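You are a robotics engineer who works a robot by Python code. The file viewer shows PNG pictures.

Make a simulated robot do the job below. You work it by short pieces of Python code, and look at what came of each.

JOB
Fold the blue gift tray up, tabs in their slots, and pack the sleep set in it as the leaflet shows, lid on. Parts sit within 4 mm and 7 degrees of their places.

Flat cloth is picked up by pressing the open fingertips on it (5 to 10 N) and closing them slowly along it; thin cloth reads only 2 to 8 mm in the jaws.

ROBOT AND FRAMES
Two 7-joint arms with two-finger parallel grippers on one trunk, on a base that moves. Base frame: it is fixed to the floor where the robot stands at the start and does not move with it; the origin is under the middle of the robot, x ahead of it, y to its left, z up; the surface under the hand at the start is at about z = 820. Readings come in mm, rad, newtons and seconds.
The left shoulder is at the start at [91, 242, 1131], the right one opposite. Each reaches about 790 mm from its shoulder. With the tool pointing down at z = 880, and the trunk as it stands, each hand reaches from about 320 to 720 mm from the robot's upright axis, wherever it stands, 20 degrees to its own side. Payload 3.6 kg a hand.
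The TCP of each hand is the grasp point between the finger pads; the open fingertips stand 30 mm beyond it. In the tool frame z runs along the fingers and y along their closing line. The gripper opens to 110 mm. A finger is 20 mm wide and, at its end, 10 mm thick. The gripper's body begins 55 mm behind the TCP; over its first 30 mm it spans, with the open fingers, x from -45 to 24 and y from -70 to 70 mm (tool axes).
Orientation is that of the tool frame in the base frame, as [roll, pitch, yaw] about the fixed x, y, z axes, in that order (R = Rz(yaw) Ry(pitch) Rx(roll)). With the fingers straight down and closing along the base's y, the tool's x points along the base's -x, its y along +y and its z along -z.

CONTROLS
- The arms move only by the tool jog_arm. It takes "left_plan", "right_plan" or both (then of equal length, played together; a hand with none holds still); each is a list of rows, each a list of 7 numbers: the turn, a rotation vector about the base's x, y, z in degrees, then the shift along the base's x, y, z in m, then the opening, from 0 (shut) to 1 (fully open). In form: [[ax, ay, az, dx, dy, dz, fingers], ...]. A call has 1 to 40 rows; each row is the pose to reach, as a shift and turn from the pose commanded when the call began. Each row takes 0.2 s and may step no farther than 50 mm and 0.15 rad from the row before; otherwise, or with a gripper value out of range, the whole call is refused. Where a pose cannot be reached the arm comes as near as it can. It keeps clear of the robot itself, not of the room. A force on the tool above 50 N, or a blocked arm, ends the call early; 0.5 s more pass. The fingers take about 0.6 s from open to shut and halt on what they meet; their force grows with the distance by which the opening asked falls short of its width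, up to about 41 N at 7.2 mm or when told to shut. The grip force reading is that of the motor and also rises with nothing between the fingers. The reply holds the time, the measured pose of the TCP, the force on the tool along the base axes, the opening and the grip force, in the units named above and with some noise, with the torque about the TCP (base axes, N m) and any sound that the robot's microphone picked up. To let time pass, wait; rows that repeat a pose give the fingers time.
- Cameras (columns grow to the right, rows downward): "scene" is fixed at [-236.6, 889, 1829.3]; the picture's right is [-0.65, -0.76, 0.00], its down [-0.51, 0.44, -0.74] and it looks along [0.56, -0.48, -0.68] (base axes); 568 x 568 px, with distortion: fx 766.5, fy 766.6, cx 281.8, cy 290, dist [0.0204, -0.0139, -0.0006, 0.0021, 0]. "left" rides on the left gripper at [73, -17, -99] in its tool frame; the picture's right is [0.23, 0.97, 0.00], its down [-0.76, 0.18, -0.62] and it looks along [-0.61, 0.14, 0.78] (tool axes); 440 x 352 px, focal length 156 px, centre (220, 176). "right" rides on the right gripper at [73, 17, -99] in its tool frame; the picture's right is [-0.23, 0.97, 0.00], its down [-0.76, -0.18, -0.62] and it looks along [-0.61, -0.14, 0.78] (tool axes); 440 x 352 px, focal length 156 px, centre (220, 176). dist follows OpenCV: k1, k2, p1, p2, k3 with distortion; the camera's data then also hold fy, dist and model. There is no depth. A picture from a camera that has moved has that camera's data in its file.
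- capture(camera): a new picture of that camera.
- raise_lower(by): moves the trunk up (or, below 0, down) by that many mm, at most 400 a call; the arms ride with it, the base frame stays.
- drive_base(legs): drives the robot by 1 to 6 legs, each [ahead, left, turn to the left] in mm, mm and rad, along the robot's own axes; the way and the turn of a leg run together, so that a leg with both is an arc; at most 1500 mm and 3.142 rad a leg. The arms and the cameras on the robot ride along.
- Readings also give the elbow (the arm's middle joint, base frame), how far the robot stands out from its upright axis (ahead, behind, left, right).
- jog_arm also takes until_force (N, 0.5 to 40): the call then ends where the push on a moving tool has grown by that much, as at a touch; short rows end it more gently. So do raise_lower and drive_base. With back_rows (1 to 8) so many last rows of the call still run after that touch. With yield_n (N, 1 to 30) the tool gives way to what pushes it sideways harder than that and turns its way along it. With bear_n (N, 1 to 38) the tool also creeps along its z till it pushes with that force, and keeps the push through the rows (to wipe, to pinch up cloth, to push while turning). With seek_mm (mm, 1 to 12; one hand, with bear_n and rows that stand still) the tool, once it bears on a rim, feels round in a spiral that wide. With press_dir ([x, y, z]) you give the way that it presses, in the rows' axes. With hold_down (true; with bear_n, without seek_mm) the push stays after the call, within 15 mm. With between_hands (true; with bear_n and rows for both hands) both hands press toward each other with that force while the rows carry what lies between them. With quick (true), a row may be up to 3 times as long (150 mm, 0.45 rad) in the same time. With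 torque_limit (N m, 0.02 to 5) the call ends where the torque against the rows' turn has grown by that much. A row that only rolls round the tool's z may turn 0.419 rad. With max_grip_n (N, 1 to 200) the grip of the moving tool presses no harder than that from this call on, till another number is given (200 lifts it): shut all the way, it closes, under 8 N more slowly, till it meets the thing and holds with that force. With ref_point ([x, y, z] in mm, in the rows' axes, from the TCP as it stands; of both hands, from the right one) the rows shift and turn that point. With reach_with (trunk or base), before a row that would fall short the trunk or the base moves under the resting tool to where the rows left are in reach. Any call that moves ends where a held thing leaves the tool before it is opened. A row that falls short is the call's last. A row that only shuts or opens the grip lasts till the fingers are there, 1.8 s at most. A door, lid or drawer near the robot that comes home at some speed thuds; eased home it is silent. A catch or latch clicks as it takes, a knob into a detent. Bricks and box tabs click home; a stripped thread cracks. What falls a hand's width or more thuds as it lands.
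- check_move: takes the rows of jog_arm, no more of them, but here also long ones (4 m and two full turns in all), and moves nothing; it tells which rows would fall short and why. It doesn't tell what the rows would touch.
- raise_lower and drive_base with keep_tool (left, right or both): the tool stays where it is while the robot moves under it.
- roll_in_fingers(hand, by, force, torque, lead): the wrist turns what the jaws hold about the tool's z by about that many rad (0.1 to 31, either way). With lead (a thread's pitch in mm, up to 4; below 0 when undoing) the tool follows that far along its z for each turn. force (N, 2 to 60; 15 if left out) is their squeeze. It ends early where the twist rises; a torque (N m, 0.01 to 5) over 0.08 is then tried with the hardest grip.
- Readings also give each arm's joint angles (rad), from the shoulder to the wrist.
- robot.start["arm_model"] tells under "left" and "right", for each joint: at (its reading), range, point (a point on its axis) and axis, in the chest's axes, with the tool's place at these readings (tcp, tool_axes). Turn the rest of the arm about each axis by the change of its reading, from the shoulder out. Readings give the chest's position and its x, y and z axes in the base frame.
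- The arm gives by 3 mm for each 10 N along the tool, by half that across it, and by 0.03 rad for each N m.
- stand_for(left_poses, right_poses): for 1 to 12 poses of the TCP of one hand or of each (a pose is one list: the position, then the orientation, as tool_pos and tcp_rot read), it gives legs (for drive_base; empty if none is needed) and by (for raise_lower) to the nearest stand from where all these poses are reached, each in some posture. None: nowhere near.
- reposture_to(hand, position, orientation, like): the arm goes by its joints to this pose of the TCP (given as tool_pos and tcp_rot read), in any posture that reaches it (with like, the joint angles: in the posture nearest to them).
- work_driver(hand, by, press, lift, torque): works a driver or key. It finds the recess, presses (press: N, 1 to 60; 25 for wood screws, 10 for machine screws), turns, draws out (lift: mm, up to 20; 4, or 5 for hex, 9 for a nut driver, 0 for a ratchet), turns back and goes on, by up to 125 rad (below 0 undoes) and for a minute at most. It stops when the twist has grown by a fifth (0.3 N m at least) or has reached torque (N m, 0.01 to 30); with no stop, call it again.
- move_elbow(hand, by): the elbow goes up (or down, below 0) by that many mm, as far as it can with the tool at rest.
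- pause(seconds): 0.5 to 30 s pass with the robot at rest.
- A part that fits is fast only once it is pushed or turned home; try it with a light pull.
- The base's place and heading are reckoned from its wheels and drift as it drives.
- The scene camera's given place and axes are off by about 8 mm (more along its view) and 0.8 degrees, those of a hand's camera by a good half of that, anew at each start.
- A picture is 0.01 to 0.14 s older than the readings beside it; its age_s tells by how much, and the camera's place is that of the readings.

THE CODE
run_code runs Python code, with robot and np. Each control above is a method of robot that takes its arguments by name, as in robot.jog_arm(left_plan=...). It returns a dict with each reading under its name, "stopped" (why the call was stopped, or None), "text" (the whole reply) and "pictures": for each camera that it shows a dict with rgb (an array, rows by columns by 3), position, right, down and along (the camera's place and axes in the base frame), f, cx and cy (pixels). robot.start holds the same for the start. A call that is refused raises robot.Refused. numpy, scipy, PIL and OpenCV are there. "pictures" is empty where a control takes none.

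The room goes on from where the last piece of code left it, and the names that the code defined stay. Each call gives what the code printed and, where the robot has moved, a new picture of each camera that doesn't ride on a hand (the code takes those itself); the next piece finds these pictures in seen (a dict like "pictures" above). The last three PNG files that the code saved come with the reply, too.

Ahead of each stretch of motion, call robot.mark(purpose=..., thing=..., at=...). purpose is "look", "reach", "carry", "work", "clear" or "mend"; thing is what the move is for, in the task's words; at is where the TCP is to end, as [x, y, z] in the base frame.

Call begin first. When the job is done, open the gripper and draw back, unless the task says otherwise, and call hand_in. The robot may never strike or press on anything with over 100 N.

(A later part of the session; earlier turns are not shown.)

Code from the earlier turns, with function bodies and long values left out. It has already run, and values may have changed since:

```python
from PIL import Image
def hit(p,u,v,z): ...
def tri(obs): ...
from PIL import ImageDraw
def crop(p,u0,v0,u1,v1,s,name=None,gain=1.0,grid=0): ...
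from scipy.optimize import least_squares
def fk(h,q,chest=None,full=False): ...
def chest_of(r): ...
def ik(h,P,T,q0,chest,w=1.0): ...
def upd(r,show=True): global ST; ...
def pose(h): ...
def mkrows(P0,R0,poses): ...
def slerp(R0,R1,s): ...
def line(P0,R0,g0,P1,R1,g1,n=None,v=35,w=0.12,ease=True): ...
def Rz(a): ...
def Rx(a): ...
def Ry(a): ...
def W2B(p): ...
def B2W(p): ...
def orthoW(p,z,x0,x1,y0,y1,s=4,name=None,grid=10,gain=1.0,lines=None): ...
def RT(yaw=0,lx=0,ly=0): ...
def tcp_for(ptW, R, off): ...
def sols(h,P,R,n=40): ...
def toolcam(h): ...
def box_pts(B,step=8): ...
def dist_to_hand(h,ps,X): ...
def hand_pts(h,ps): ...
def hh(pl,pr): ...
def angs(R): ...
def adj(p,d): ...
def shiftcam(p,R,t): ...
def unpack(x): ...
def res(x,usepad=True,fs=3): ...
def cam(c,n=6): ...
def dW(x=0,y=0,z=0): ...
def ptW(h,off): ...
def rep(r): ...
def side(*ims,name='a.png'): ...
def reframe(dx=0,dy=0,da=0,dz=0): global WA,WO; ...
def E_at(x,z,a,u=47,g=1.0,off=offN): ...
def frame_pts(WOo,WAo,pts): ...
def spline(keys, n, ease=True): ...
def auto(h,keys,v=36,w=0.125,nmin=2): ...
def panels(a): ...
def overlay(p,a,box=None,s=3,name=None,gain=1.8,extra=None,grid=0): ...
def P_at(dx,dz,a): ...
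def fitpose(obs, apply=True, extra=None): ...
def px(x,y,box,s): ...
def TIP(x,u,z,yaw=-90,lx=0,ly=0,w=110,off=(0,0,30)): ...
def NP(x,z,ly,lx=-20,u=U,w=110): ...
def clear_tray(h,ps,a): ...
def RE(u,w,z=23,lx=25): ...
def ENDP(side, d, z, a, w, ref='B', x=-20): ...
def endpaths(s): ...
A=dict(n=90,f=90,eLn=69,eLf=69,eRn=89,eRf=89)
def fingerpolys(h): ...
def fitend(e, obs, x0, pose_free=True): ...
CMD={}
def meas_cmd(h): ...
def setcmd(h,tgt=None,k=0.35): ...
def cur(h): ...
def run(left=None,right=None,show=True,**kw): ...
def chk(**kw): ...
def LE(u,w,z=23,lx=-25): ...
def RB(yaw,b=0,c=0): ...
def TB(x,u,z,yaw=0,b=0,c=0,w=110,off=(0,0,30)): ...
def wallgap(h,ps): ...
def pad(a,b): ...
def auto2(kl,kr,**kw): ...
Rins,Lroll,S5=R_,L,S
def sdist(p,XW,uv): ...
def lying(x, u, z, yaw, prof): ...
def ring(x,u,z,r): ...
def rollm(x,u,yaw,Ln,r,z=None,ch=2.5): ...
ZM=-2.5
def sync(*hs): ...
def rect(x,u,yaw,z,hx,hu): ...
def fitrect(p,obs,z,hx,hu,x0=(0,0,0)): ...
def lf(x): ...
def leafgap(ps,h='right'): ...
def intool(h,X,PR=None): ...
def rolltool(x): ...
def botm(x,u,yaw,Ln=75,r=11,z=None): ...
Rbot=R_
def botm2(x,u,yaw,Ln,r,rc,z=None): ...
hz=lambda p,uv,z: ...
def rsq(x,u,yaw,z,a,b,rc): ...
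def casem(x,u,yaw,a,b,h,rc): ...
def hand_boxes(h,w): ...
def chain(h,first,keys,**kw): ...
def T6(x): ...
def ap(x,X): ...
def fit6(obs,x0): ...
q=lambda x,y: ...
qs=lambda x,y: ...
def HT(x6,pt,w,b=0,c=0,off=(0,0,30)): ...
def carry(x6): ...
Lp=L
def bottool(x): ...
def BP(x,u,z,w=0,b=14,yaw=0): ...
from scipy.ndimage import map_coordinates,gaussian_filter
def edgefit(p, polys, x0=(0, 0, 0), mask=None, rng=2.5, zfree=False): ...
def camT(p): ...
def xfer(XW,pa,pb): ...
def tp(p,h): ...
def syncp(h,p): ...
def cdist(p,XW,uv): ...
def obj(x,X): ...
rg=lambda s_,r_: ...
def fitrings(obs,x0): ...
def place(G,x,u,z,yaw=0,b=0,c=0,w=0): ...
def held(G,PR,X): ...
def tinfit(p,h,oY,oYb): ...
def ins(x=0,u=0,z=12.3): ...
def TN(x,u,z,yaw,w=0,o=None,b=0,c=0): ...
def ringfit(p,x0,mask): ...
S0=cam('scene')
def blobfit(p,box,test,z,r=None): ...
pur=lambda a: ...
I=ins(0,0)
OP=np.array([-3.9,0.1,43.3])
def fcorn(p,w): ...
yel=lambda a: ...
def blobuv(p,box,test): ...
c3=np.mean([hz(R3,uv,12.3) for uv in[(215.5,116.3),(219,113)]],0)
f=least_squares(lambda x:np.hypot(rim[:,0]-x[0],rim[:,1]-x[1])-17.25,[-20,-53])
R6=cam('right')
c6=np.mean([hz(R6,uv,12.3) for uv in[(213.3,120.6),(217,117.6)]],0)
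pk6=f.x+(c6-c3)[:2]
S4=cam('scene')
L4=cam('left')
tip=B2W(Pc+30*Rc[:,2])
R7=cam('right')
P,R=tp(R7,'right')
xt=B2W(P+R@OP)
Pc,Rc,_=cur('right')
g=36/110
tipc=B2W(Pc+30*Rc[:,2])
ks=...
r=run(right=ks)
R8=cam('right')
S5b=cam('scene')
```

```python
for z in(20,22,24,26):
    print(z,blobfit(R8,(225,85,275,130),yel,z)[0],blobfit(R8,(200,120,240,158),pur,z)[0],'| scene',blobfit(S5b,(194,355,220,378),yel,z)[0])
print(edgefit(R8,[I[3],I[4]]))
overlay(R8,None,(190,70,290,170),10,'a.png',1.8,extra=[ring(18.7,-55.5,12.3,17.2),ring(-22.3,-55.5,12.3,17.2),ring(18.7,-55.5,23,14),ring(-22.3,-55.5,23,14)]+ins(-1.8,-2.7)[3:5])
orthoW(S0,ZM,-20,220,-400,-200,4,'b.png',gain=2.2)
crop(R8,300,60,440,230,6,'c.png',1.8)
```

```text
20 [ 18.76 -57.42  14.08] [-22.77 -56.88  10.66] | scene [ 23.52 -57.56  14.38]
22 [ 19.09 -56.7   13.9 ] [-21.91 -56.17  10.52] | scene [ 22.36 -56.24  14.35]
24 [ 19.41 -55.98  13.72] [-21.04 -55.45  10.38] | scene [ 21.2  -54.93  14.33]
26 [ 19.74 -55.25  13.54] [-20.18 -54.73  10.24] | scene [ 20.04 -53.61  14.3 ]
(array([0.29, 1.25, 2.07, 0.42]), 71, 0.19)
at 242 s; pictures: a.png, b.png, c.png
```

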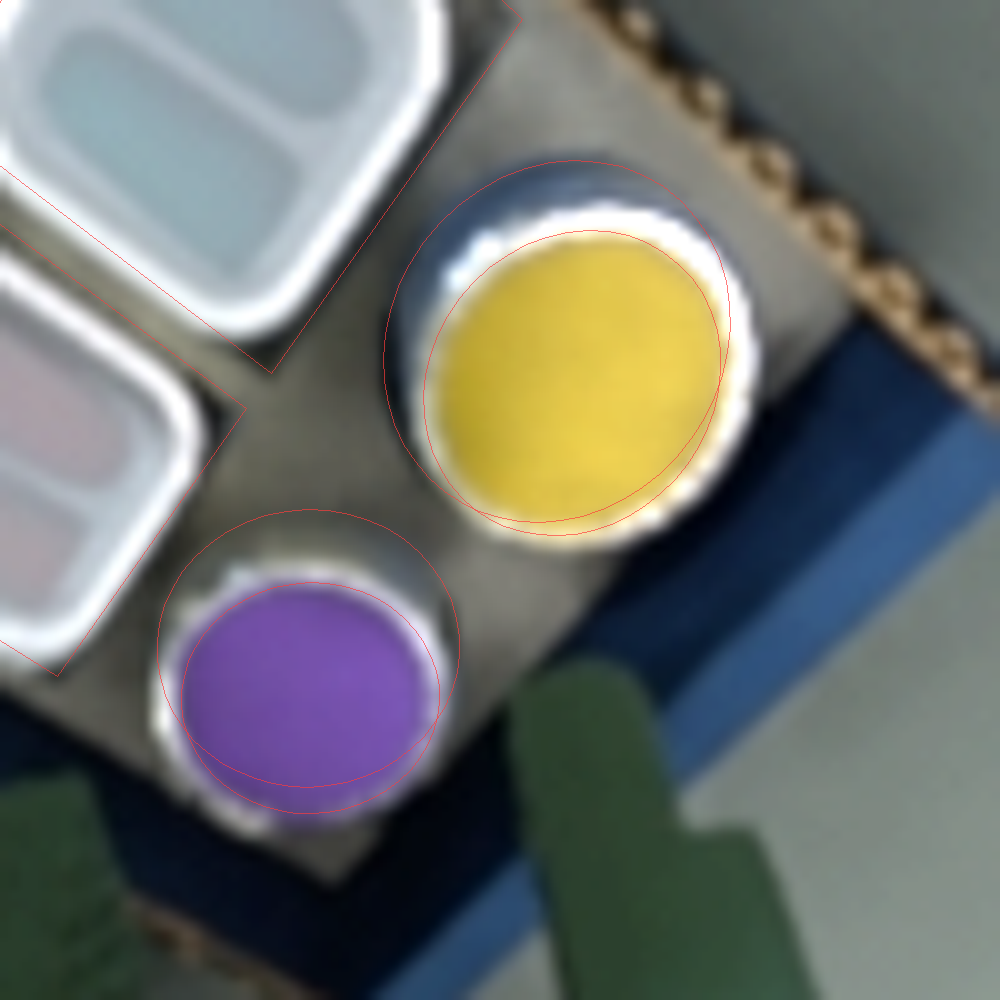

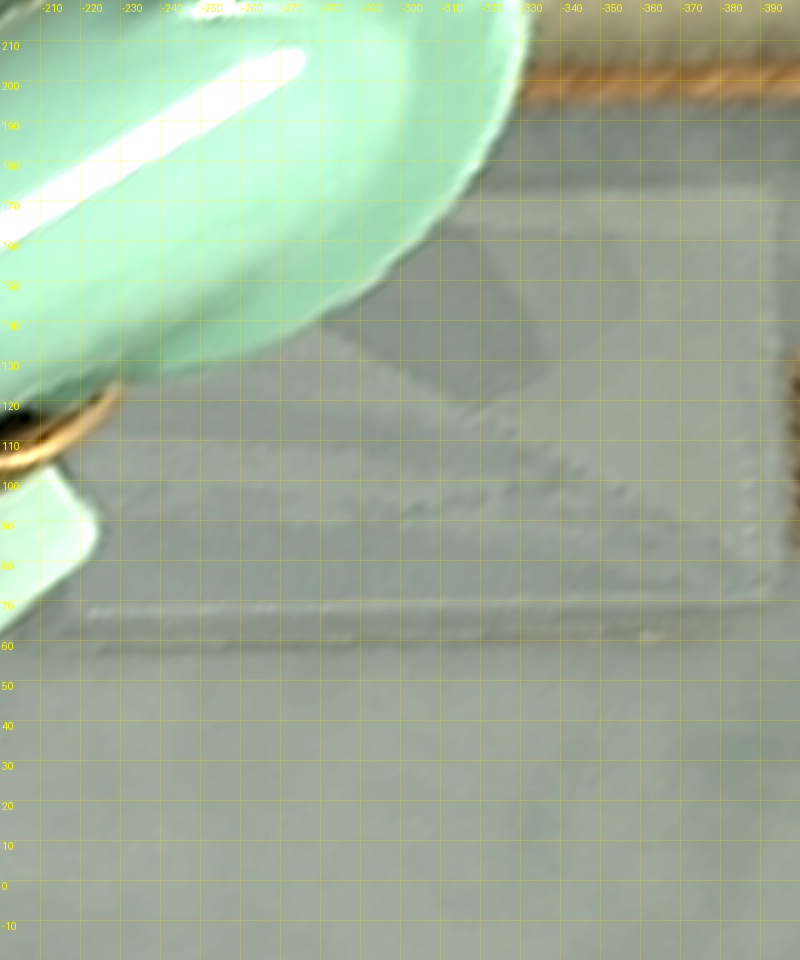

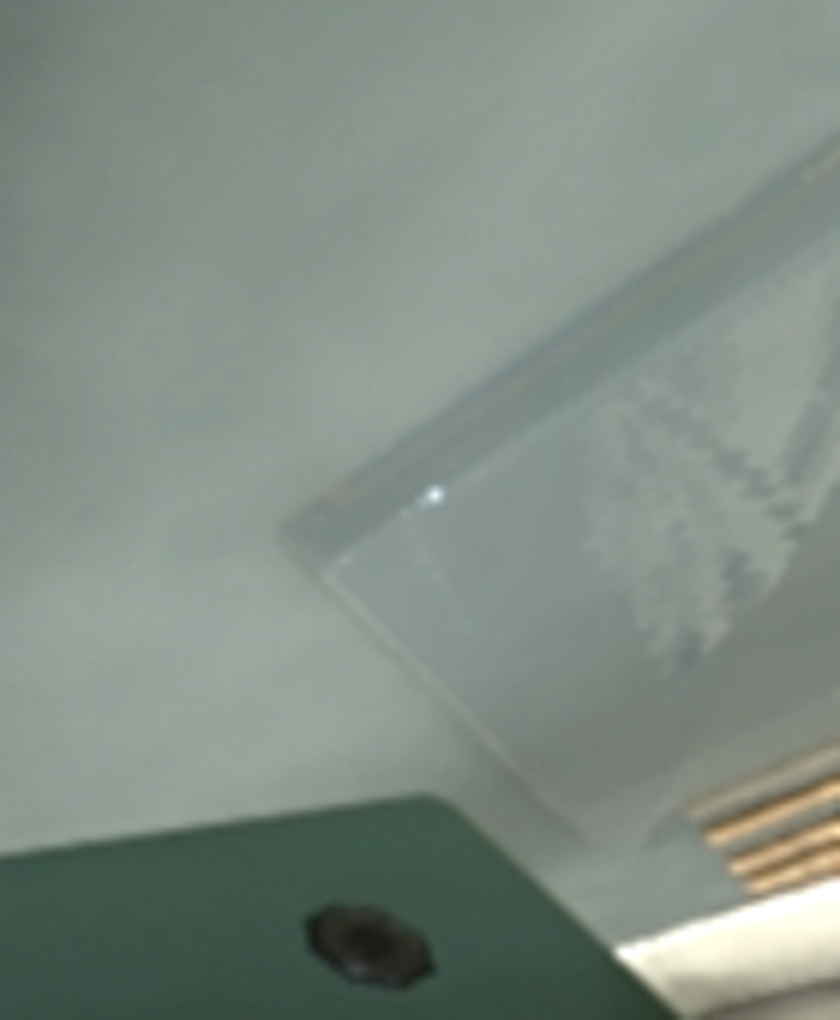

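```python
crop(S5b,280,25,470,245,5,'a.png',1.4)
def orthoC(p,z,x0,x1,y0,y1,s,name,grid=10,lines=None,k=4,sig=12):
    I_=orthoW(p,z,x0,x1,y0,y1,s,None,0);a=np.asarray(I_).astype(float)
    b=gaussian_filter(a,(sig*s,sig*s,0));a=np.clip(128+(a-b)*k,0,255).astype(np.uint8)
    J=Image.fromarray(a);D=ImageDraw.Draw(J,'RGBA');W,H=J.size
    for x in np.arange(np.ceil(x0/grid)*grid,x1,grid):
        D.line([(0,(x1-x)*s),(W,(x1-x)*s)],fill=(255,255,0,35)); D.text((2,(x1-x)*s),str(int(x)),fill=(255,255,0,255))
    for y in np.arange(np.ceil(y0/grid)*grid,y1,grid):
        D.line([((y1-y)*s,0),((y1-y)*s,H)],fill=(255,255,0,35)); D.text(((y1-y)*s+2,2),str(int(y)),fill=(255,255,0,255))
    for l in lines or []: D.line([((y1-q[1])*s,(x1-q[0])*s) for q in list(l)+[l[0]]],fill=(255,0,0,200))
    J.save(name);return J
orthoC(Rbot,ZM,30,200,-410,-180,5,'b.png')
orthoC(S5,ZM,30,200,-410,-180,5,'c.png')
print(B2W(Rbot['position']),B2W(Rins['position']),B2W(Lp['position']))
```

```text
[  18.86170687 -394.70936182  148.60137147] [ -69.99199133 -278.51273777  164.92058233] [ 41.02322546 -35.76073076 134.5995809 ]
at 242 s; pictures: a.png, b.png, c.png
```

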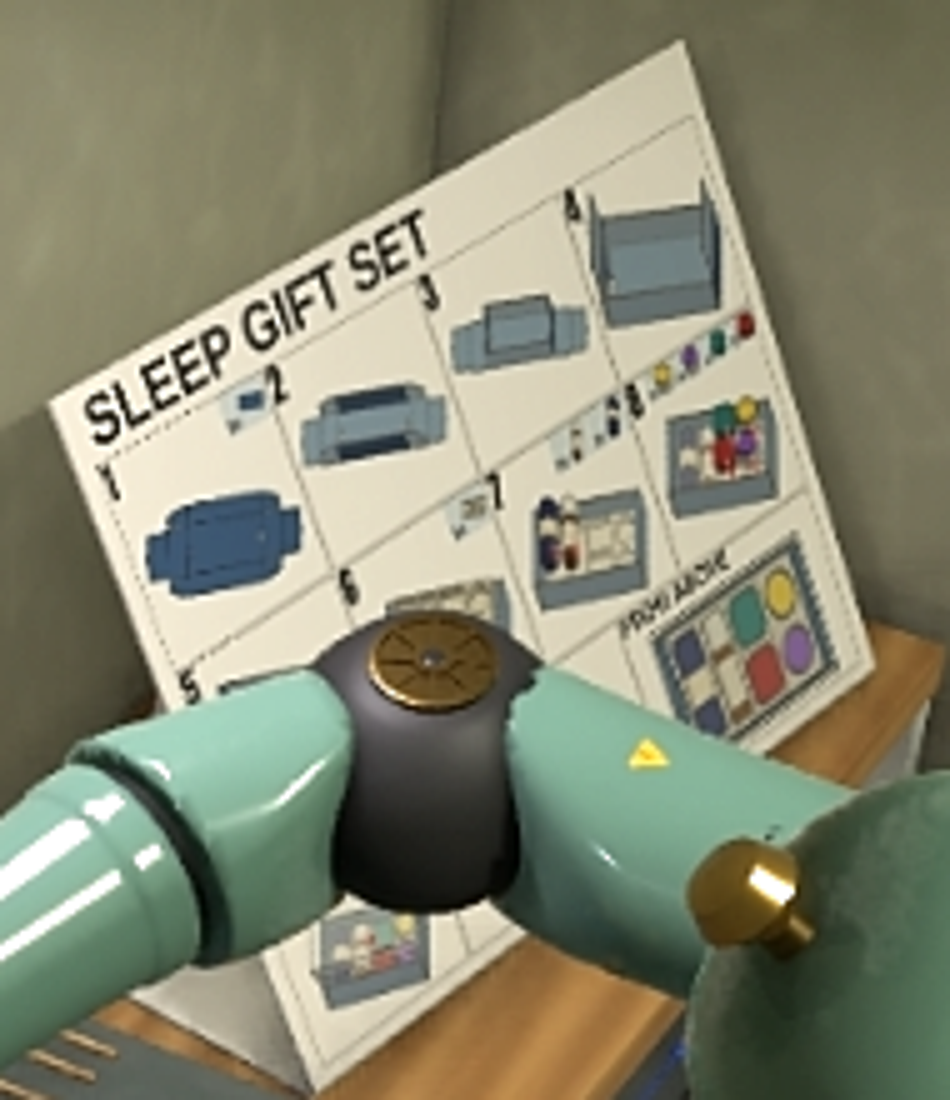

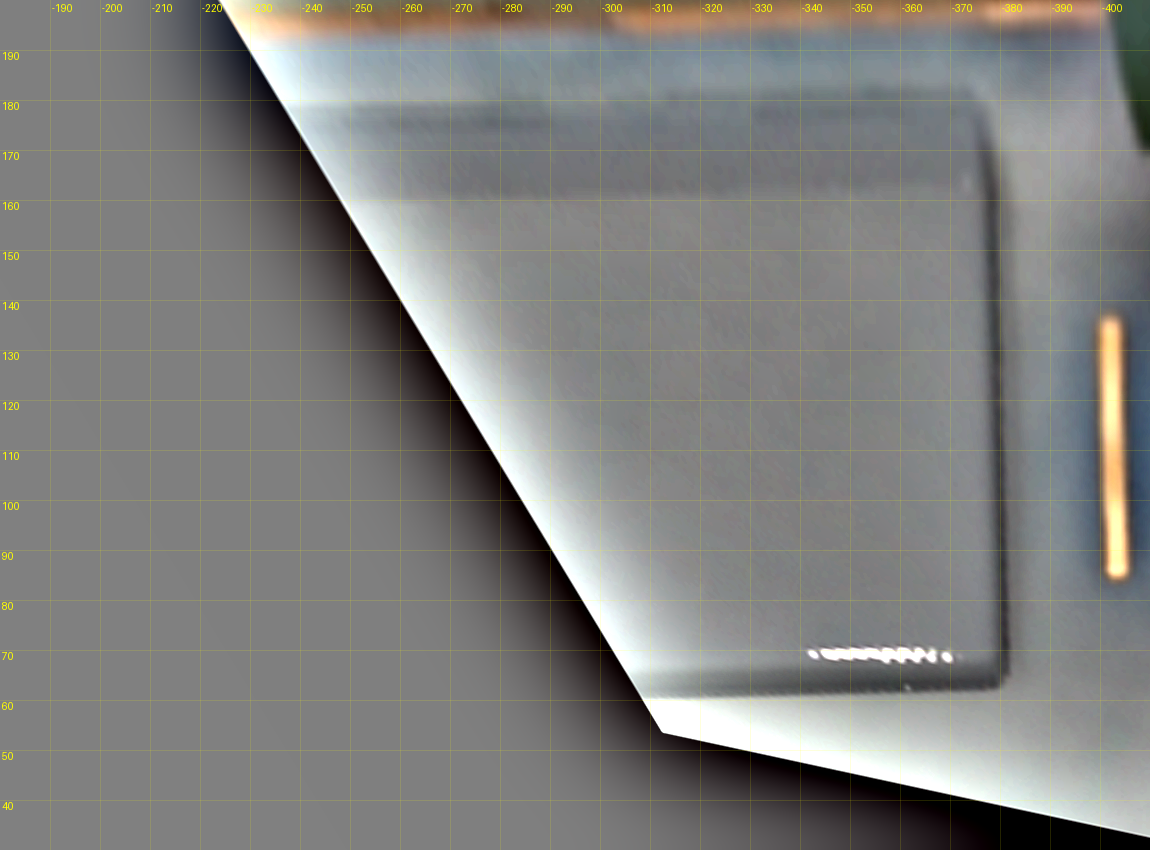

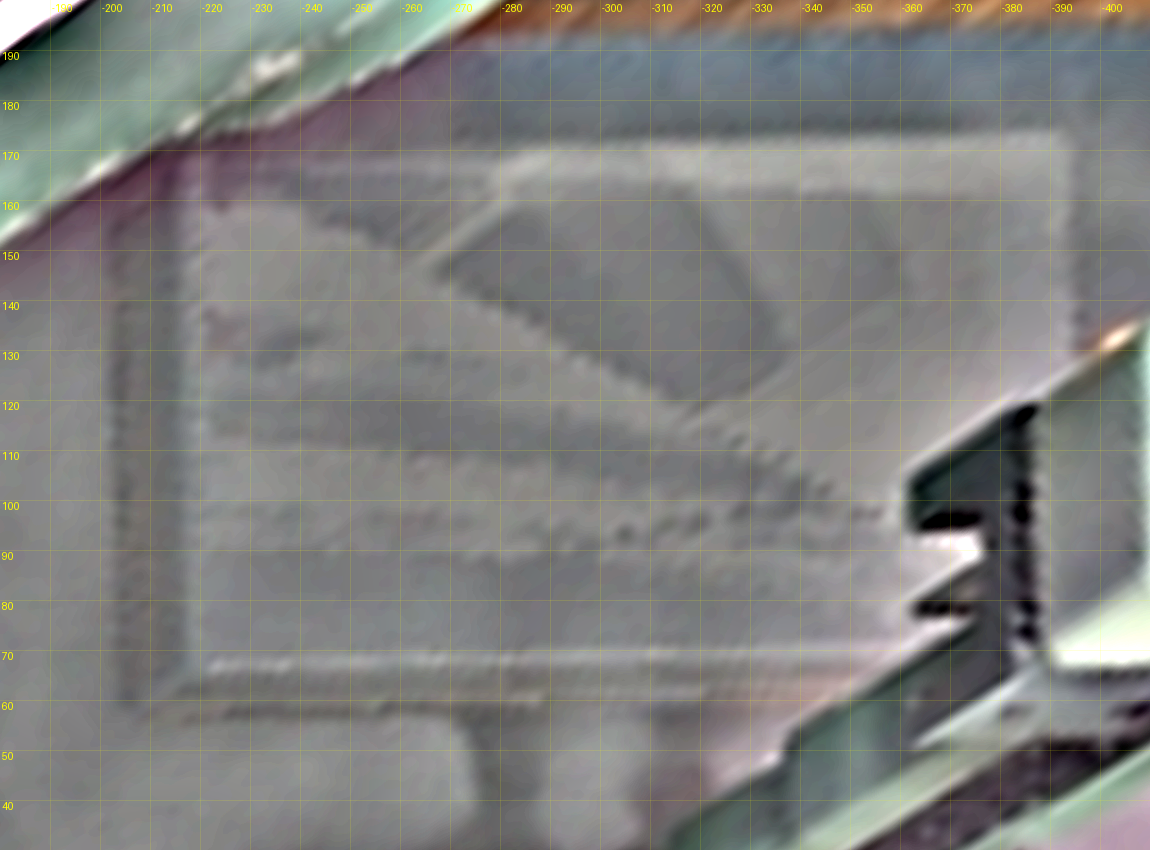

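```python
keys=[TB(-4,-66,76,-125,0,-3,w=45),TB(50,-170,78,-106,w=85),TB(102,-274,58,-90,w=110),TB(110.5,-292.5,34,-88.3,w=110)]
pr=auto('right',keys,v=34)
print(len(pr),clear_tray('right',pr,A),wallgap('right',pr),leafgap(pr))
print([B2W(p[0]+30*p[1][:,2]).round(0).tolist() for p in pr])
print(robot.check_move(right_plan=mkrows(*CMD['right'],pr+[TB(110.5,-292.5,0,-88.3,w=110)]))['text'])
```

```text
12 [28.0, 35.5, 36.7, 37.3, 45.3, 68.1, 95.9, 126.7, 155.4, 169.6, 169.5, 165.5] [127.0, 126.0, 122.0, 116.0, 110.0, 103.0, 92.0, 72.0, 56.0, 45.0, 38.0, 34.0] [394.0, 385.0, 367.0, 343.0, 315.0, 287.0, 262.0, 237.0, 214.0, 194.0, 179.0, 168.0]
[[-10.0, -56.0, 68.0], [-4.0, -66.0, 76.0], [5.0, -82.0, 77.0], [17.0, -106.0, 77.0], [32.0, -135.0, 78.0], [47.0, -164.0, 78.0], [62.0, -193.0, 77.0], [77.0, -223.0, 73.0], [90.0, -250.0, 67.0], [100.0, -270.0, 60.0], [107.0, -284.0, 49.0], [111.0, -293.0, 34.0]]
every row is in reach
at 242 s; pictures: scene
```

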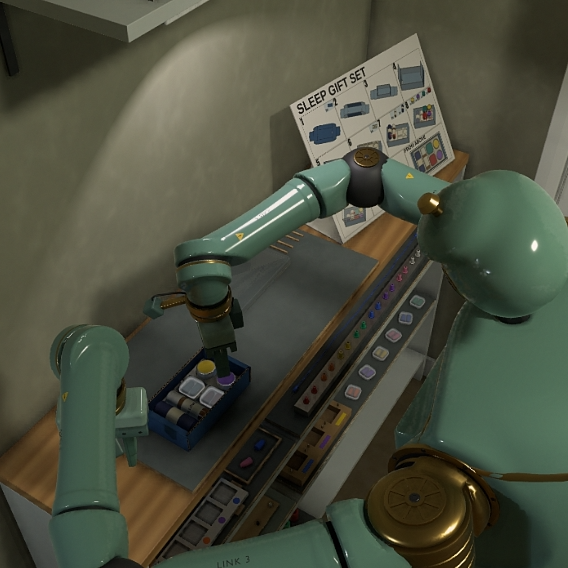

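```python
robot.mark(purpose='reach',thing='lid',at=pr[-1][0].tolist())
r=run(right=pr)
Rl1=cam('right',10);Sl1=cam('scene',10)
crop(Rl1,0,0,440,260,2.7,'a.png',1.8)
orthoC(Rl1,ZM,30,200,-410,-180,5,'b.png')
print(B2W(Rl1['position']))
crop(Sl1,140,335,260,455,9,'c.png',1.8)
```

```text
t 244.6 stopped:  {}
  left tipW [-19.5, 198.6, 92.3] ang [-50.0, 0.1, -0.0] F_W [0.5, 0.1, -0.1] w 36.7 0.2 q [1.53, 0.82, -1.2, 1.76, 2.25, -2.25, 0.8]
  right tipW [109.4, -292.1, 35.0] ang [-88.4, 0.1, 0.3] F_W [-0.8, -0.3, 0.3] w 110.0 0.0 q [1.86, 0.5, -1.9, 1.08, -1.84, 1.62, -1.51]
[ 123.05165382 -224.4997948   157.19875323]
at 245 s; pictures: scene, a.png, b.png, c.png
```

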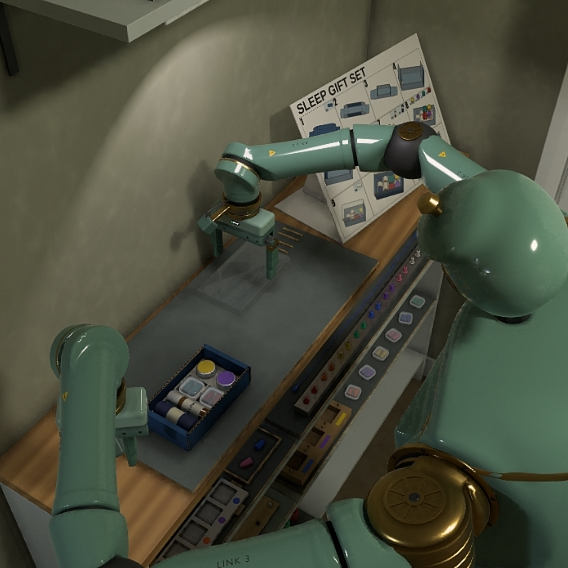

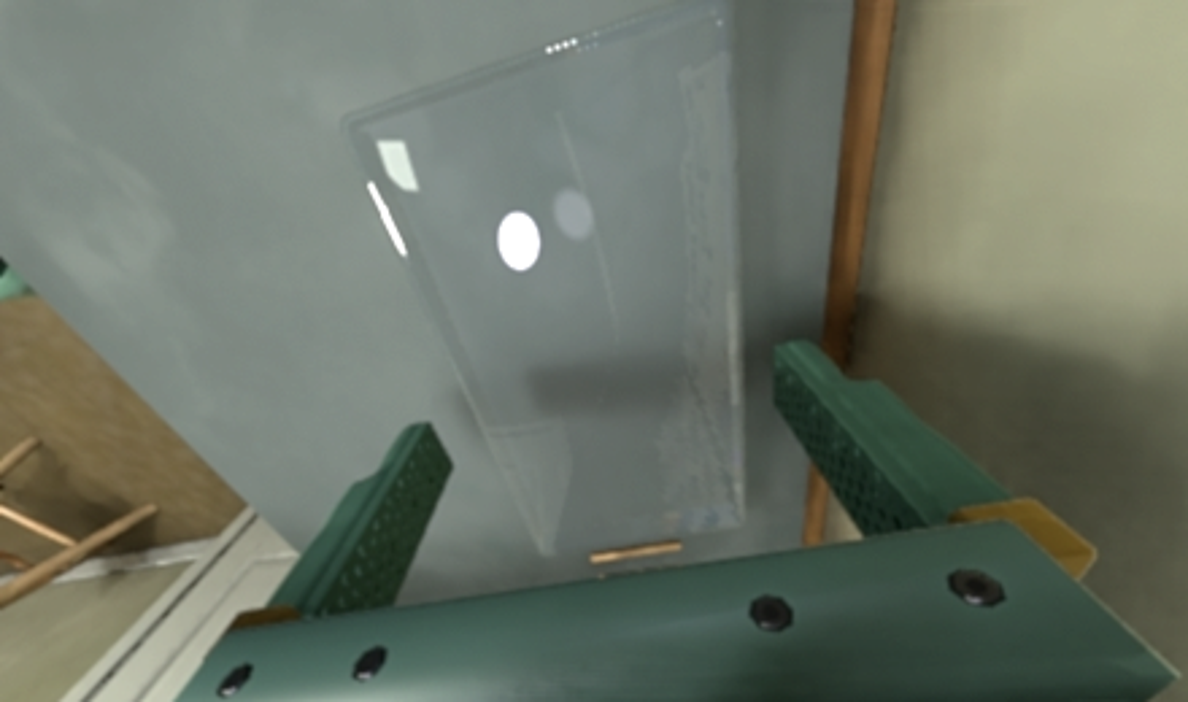

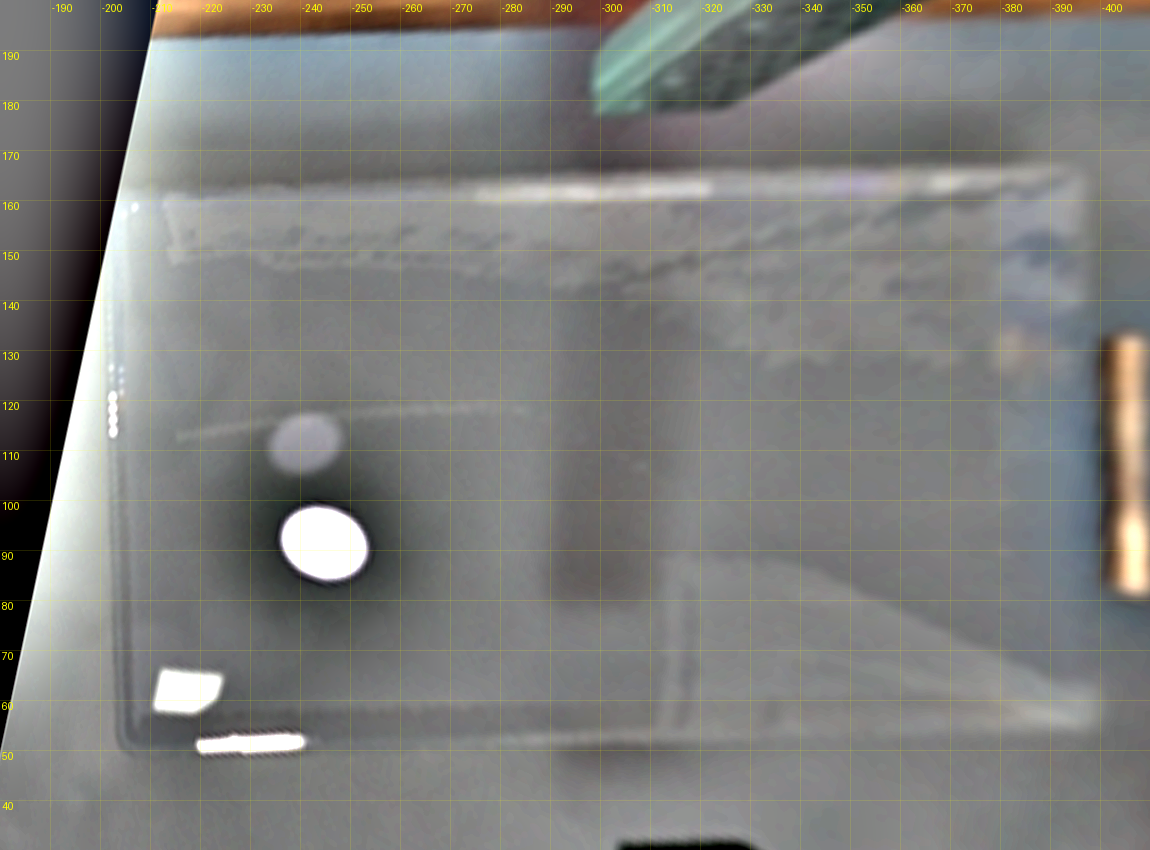

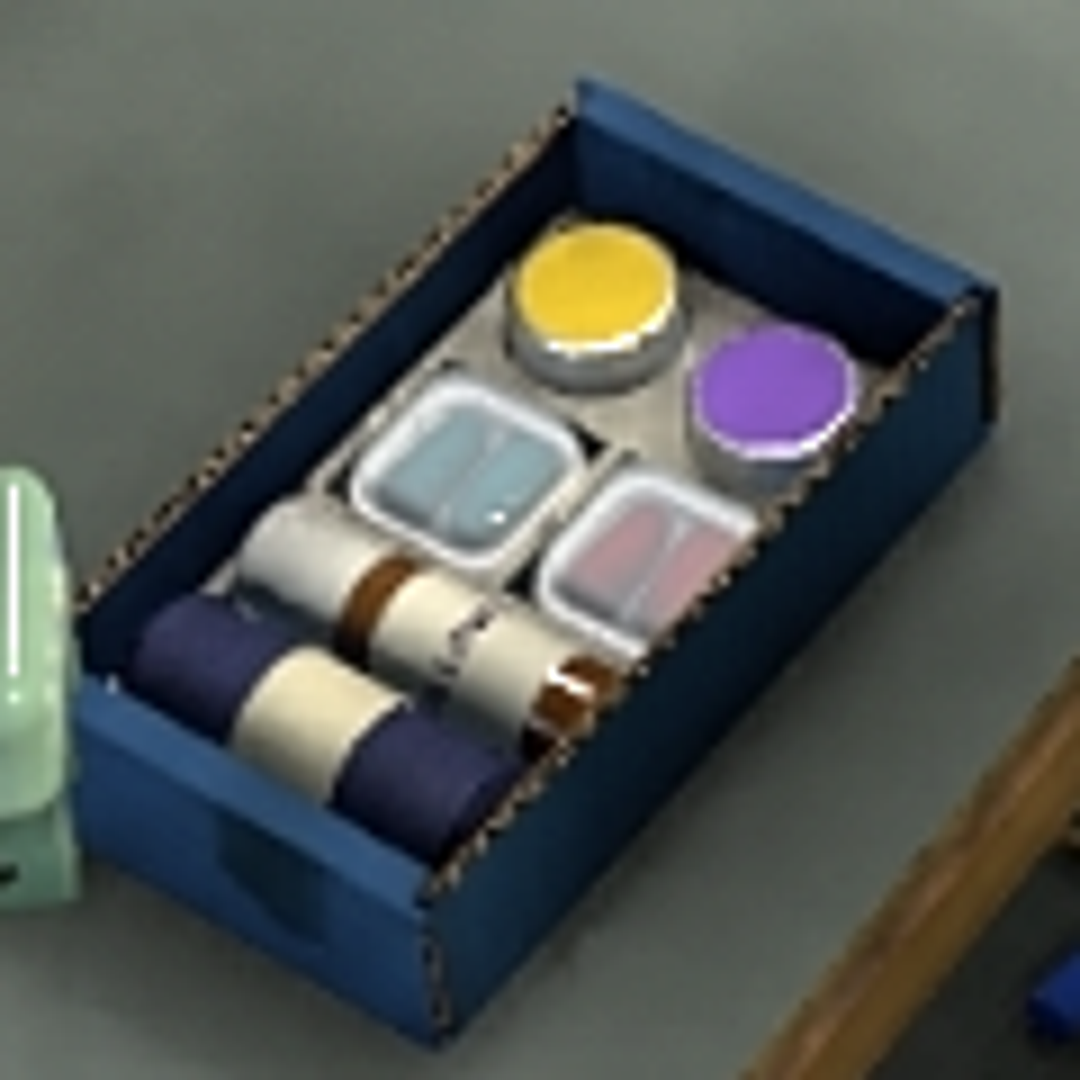

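```python
syncp('right',Rl1);print(B2W(CMD['right'][0]))
Gl=TB(109.6,-292.6,1.0,-88.5,w=110)
pr=auto('right',[TB(109.6,-292.6,18,-88.5,w=110),Gl],v=8)
robot.mark(purpose='reach',thing='lid',at=Gl[0].tolist())
r=run(right=pr,until_force=4)
Rl2=cam('right',10)
crop(Rl2,0,0,440,260,2.7,'a.png',1.8)
orthoC(Rl2,13.5,30,200,-410,-180,5,'b.png',lines=[rect(109.6,-292.6,1.5,0,50.75,88.3)])
P,R=tp(Rl2,'right');print(B2W(Rl2['position']),B2W(P+30*R[:,2]))
```

```text
[ 109.26218352 -291.96639936   66.80240103]
t 246.5 stopped:  {}
  left tipW [-19.4, 198.7, 92.3] ang [-50.0, 0.1, -0.0] F_W [-0.4, -0.3, -0.2] w 36.7 0.0 q [1.53, 0.82, -1.2, 1.76, 2.25, -2.25, 0.8]
  right tipW [111.0, -290.8, -2.5] ang [-88.5, -0.0, -0.4] F_W [-0.2, 0.1, 0.4] w 110.0 0.0 q [1.78, 0.49, -1.9, 1.06, -1.85, 1.54, -1.47]
[ 121.28524163 -222.75733559  118.99682526] [ 109.00227048 -290.68709845   -1.31904029]
at 247 s; pictures: scene, a.png, b.png
```

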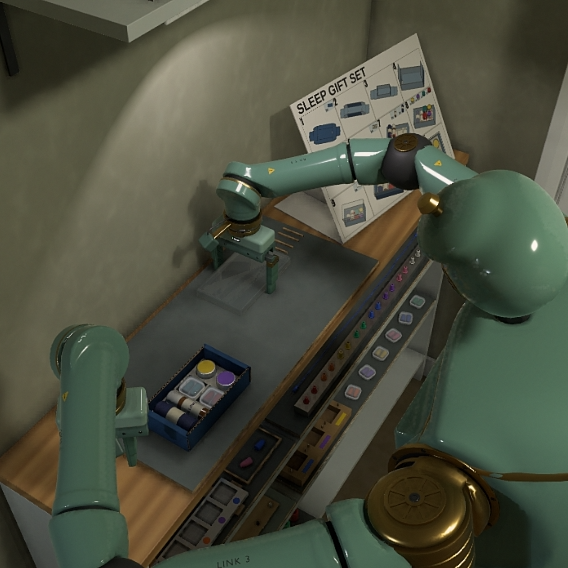

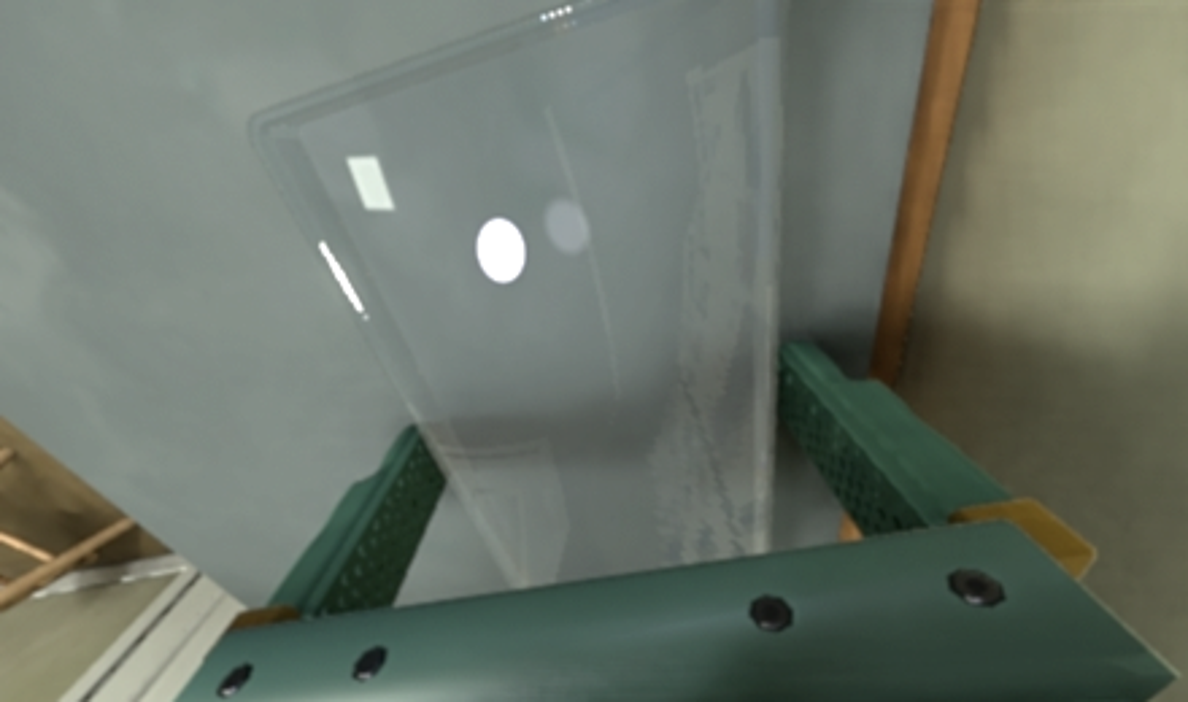

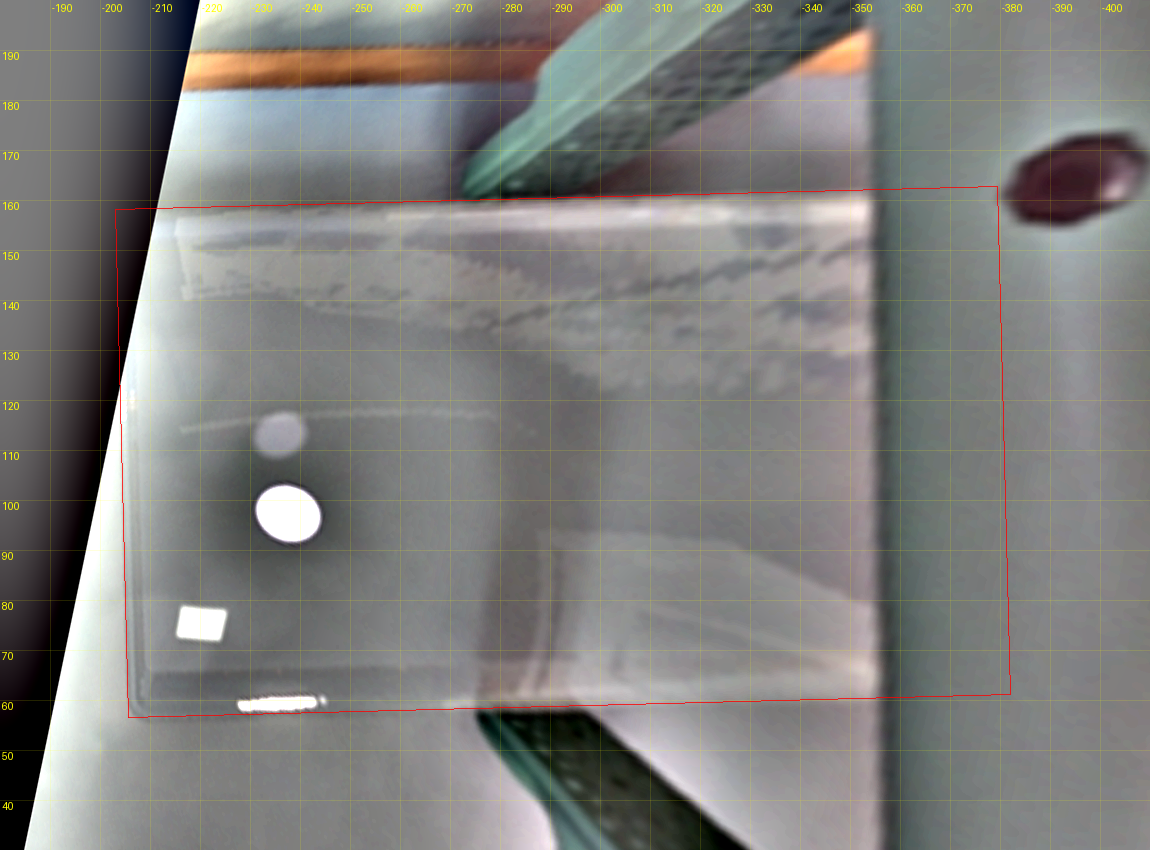

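```python
Pc,Rc,_=cur('right')
Q=Pc+dW(0.3,-1.6,2.0)
robot.mark(purpose='reach',thing='lid',at=Q.tolist())
r=run(right=[(Q,Rc,106/110),(Q,Rc,0.0)],max_grip_n=25)
Rl3=cam('right',10)
crop(Rl3,0,0,440,260,2.7,'a.png',1.8)
P,R=tp(Rl3,'right');t3=B2W(P+30*R[:,2]);print(B2W(Rl3['position']),t3)
orthoC(Rl3,13.5,30,200,-410,-180,5,'b.png',lines=[rect(t3[0],t3[1],1.5,0,50.75,88.3)])
```

```text
t 247.4 stopped:  {}
  left tipW [-19.4, 198.6, 92.3] ang [-50.0, 0.1, -0.0] F_W [-0.5, -0.3, -0.3] w 36.7 0.0 q [1.53, 0.82, -1.2, 1.76, 2.25, -2.25, 0.8]
  right tipW [112.3, -294.6, 1.7] ang [-88.3, 0.0, -0.2] F_W [-0.2, -0.9, -0.5] w 102.3 23.8 q [1.79, 0.49, -1.9, 1.05, -1.85, 1.54, -1.49]
[ 124.06190815 -226.76292054  120.40090689] [ 1.11194419e+02 -2.94608412e+02  9.85853576e-02]
at 247 s; pictures: scene, a.png, b.png
```

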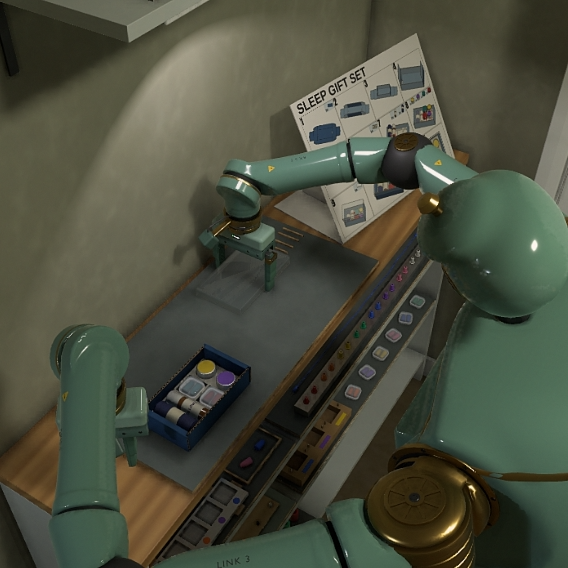

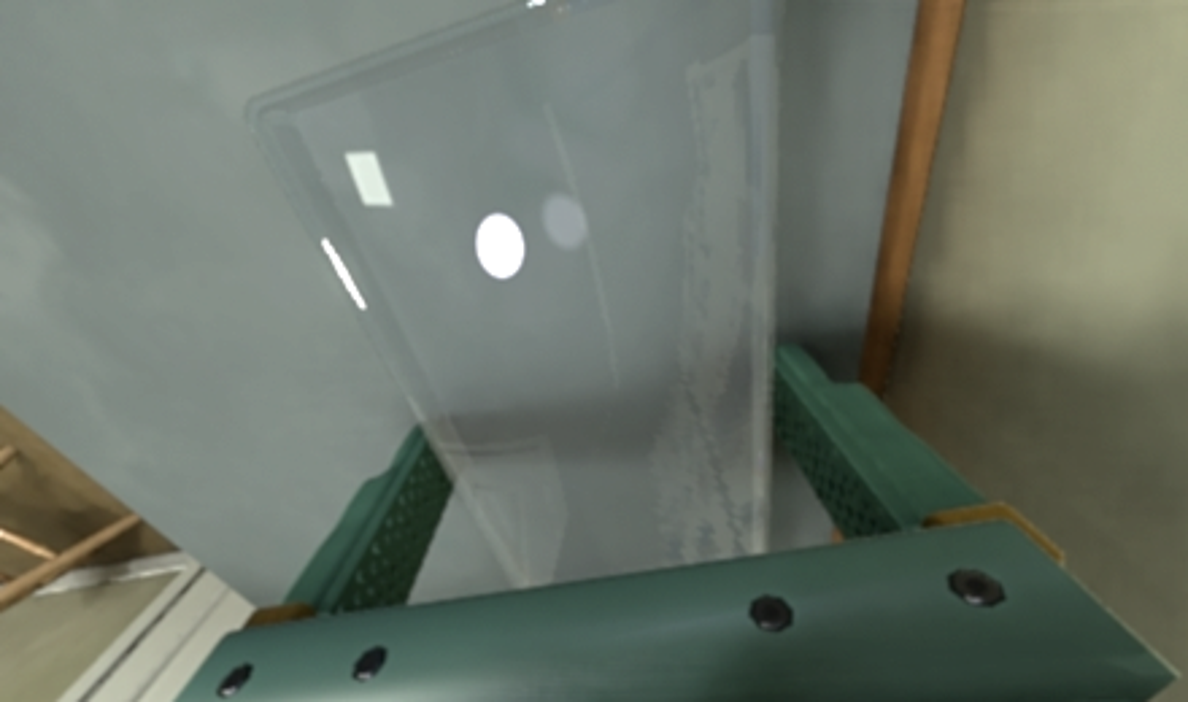

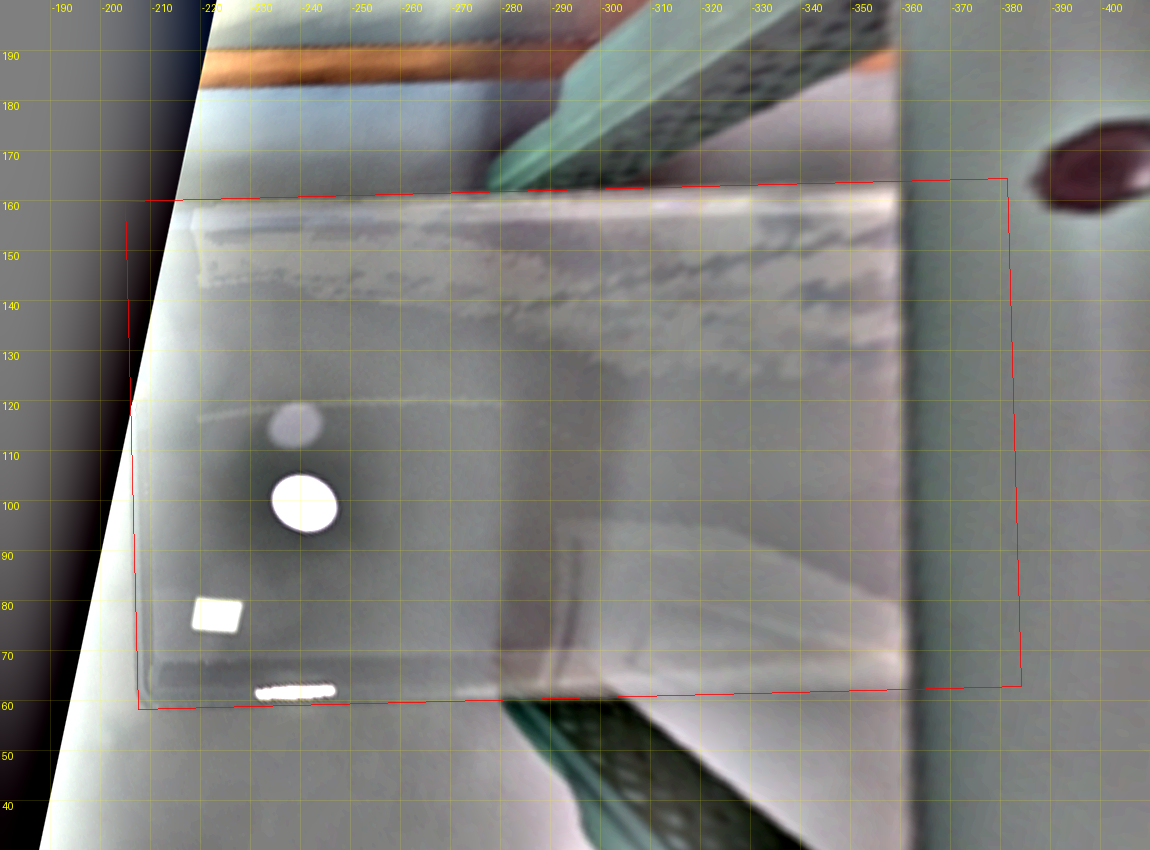

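```python
OL=np.array([0,0,33.4])
def TL(x,u,z,yaw=0,w=0,b=0,c=0): return TB(x,u,z,yaw-90,b,c,w,off=OL)
orthoW(R8,38,-70,70,-110,110,5,'a.png',gain=1.8,lines=[np.r_[rect(-1.8,-2.7,0,38,47.5,83.5),rect(-1.8,-2.7,0,38,47.5,83.5)[:1]]])
orthoW(Sl1,38,-70,70,-110,110,5,'b.png',gain=2,lines=[np.r_[rect(-1.8,-2.7,0,38,47.5,83.5),rect(-1.8,-2.7,0,38,47.5,83.5)[:1]]])
keys=[TL(110,-292,14,1.5),TL(96,-268,48,1.3),TL(50,-160,66,0.8),TL(6,-30,64,0),TL(-1.5,-3,48,0)]
pr=auto('right',keys,v=34)
print(len(pr),[intool('right',OL,p[:2]).round(0).tolist() for p in pr])
print([hh(cur('left'),p) for p in pr[-3:]],wallgap('right',pr))
print(robot.check_move(right_plan=mkrows(*CMD['right'],pr+[TL(-1.5,-3,20,0)]))['text'])
```

```text
15 [[111.0, -293.0, 9.0], [109.0, -289.0, 22.0], [102.0, -279.0, 39.0], [94.0, -264.0, 50.0], [84.0, -243.0, 56.0], [72.0, -216.0, 62.0], [60.0, -185.0, 65.0], [48.0, -156.0, 66.0], [37.0, -126.0, 66.0], [27.0, -95.0, 66.0], [18.0, -67.0, 65.0], [10.0, -44.0, 65.0], [5.0, -26.0, 63.0], [1.0, -12.0, 56.0], [-1.0, -3.0, 48.0]]
[63.8, 51.0, 42.2] [47.0, 49.0, 56.0, 64.0, 74.0, 86.0, 98.0, 110.0, 121.0, 132.0, 141.0, 149.0, 154.0, 158.0, 160.0]
every row is in reach
at 247 s; pictures: scene, a.png, b.png
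```

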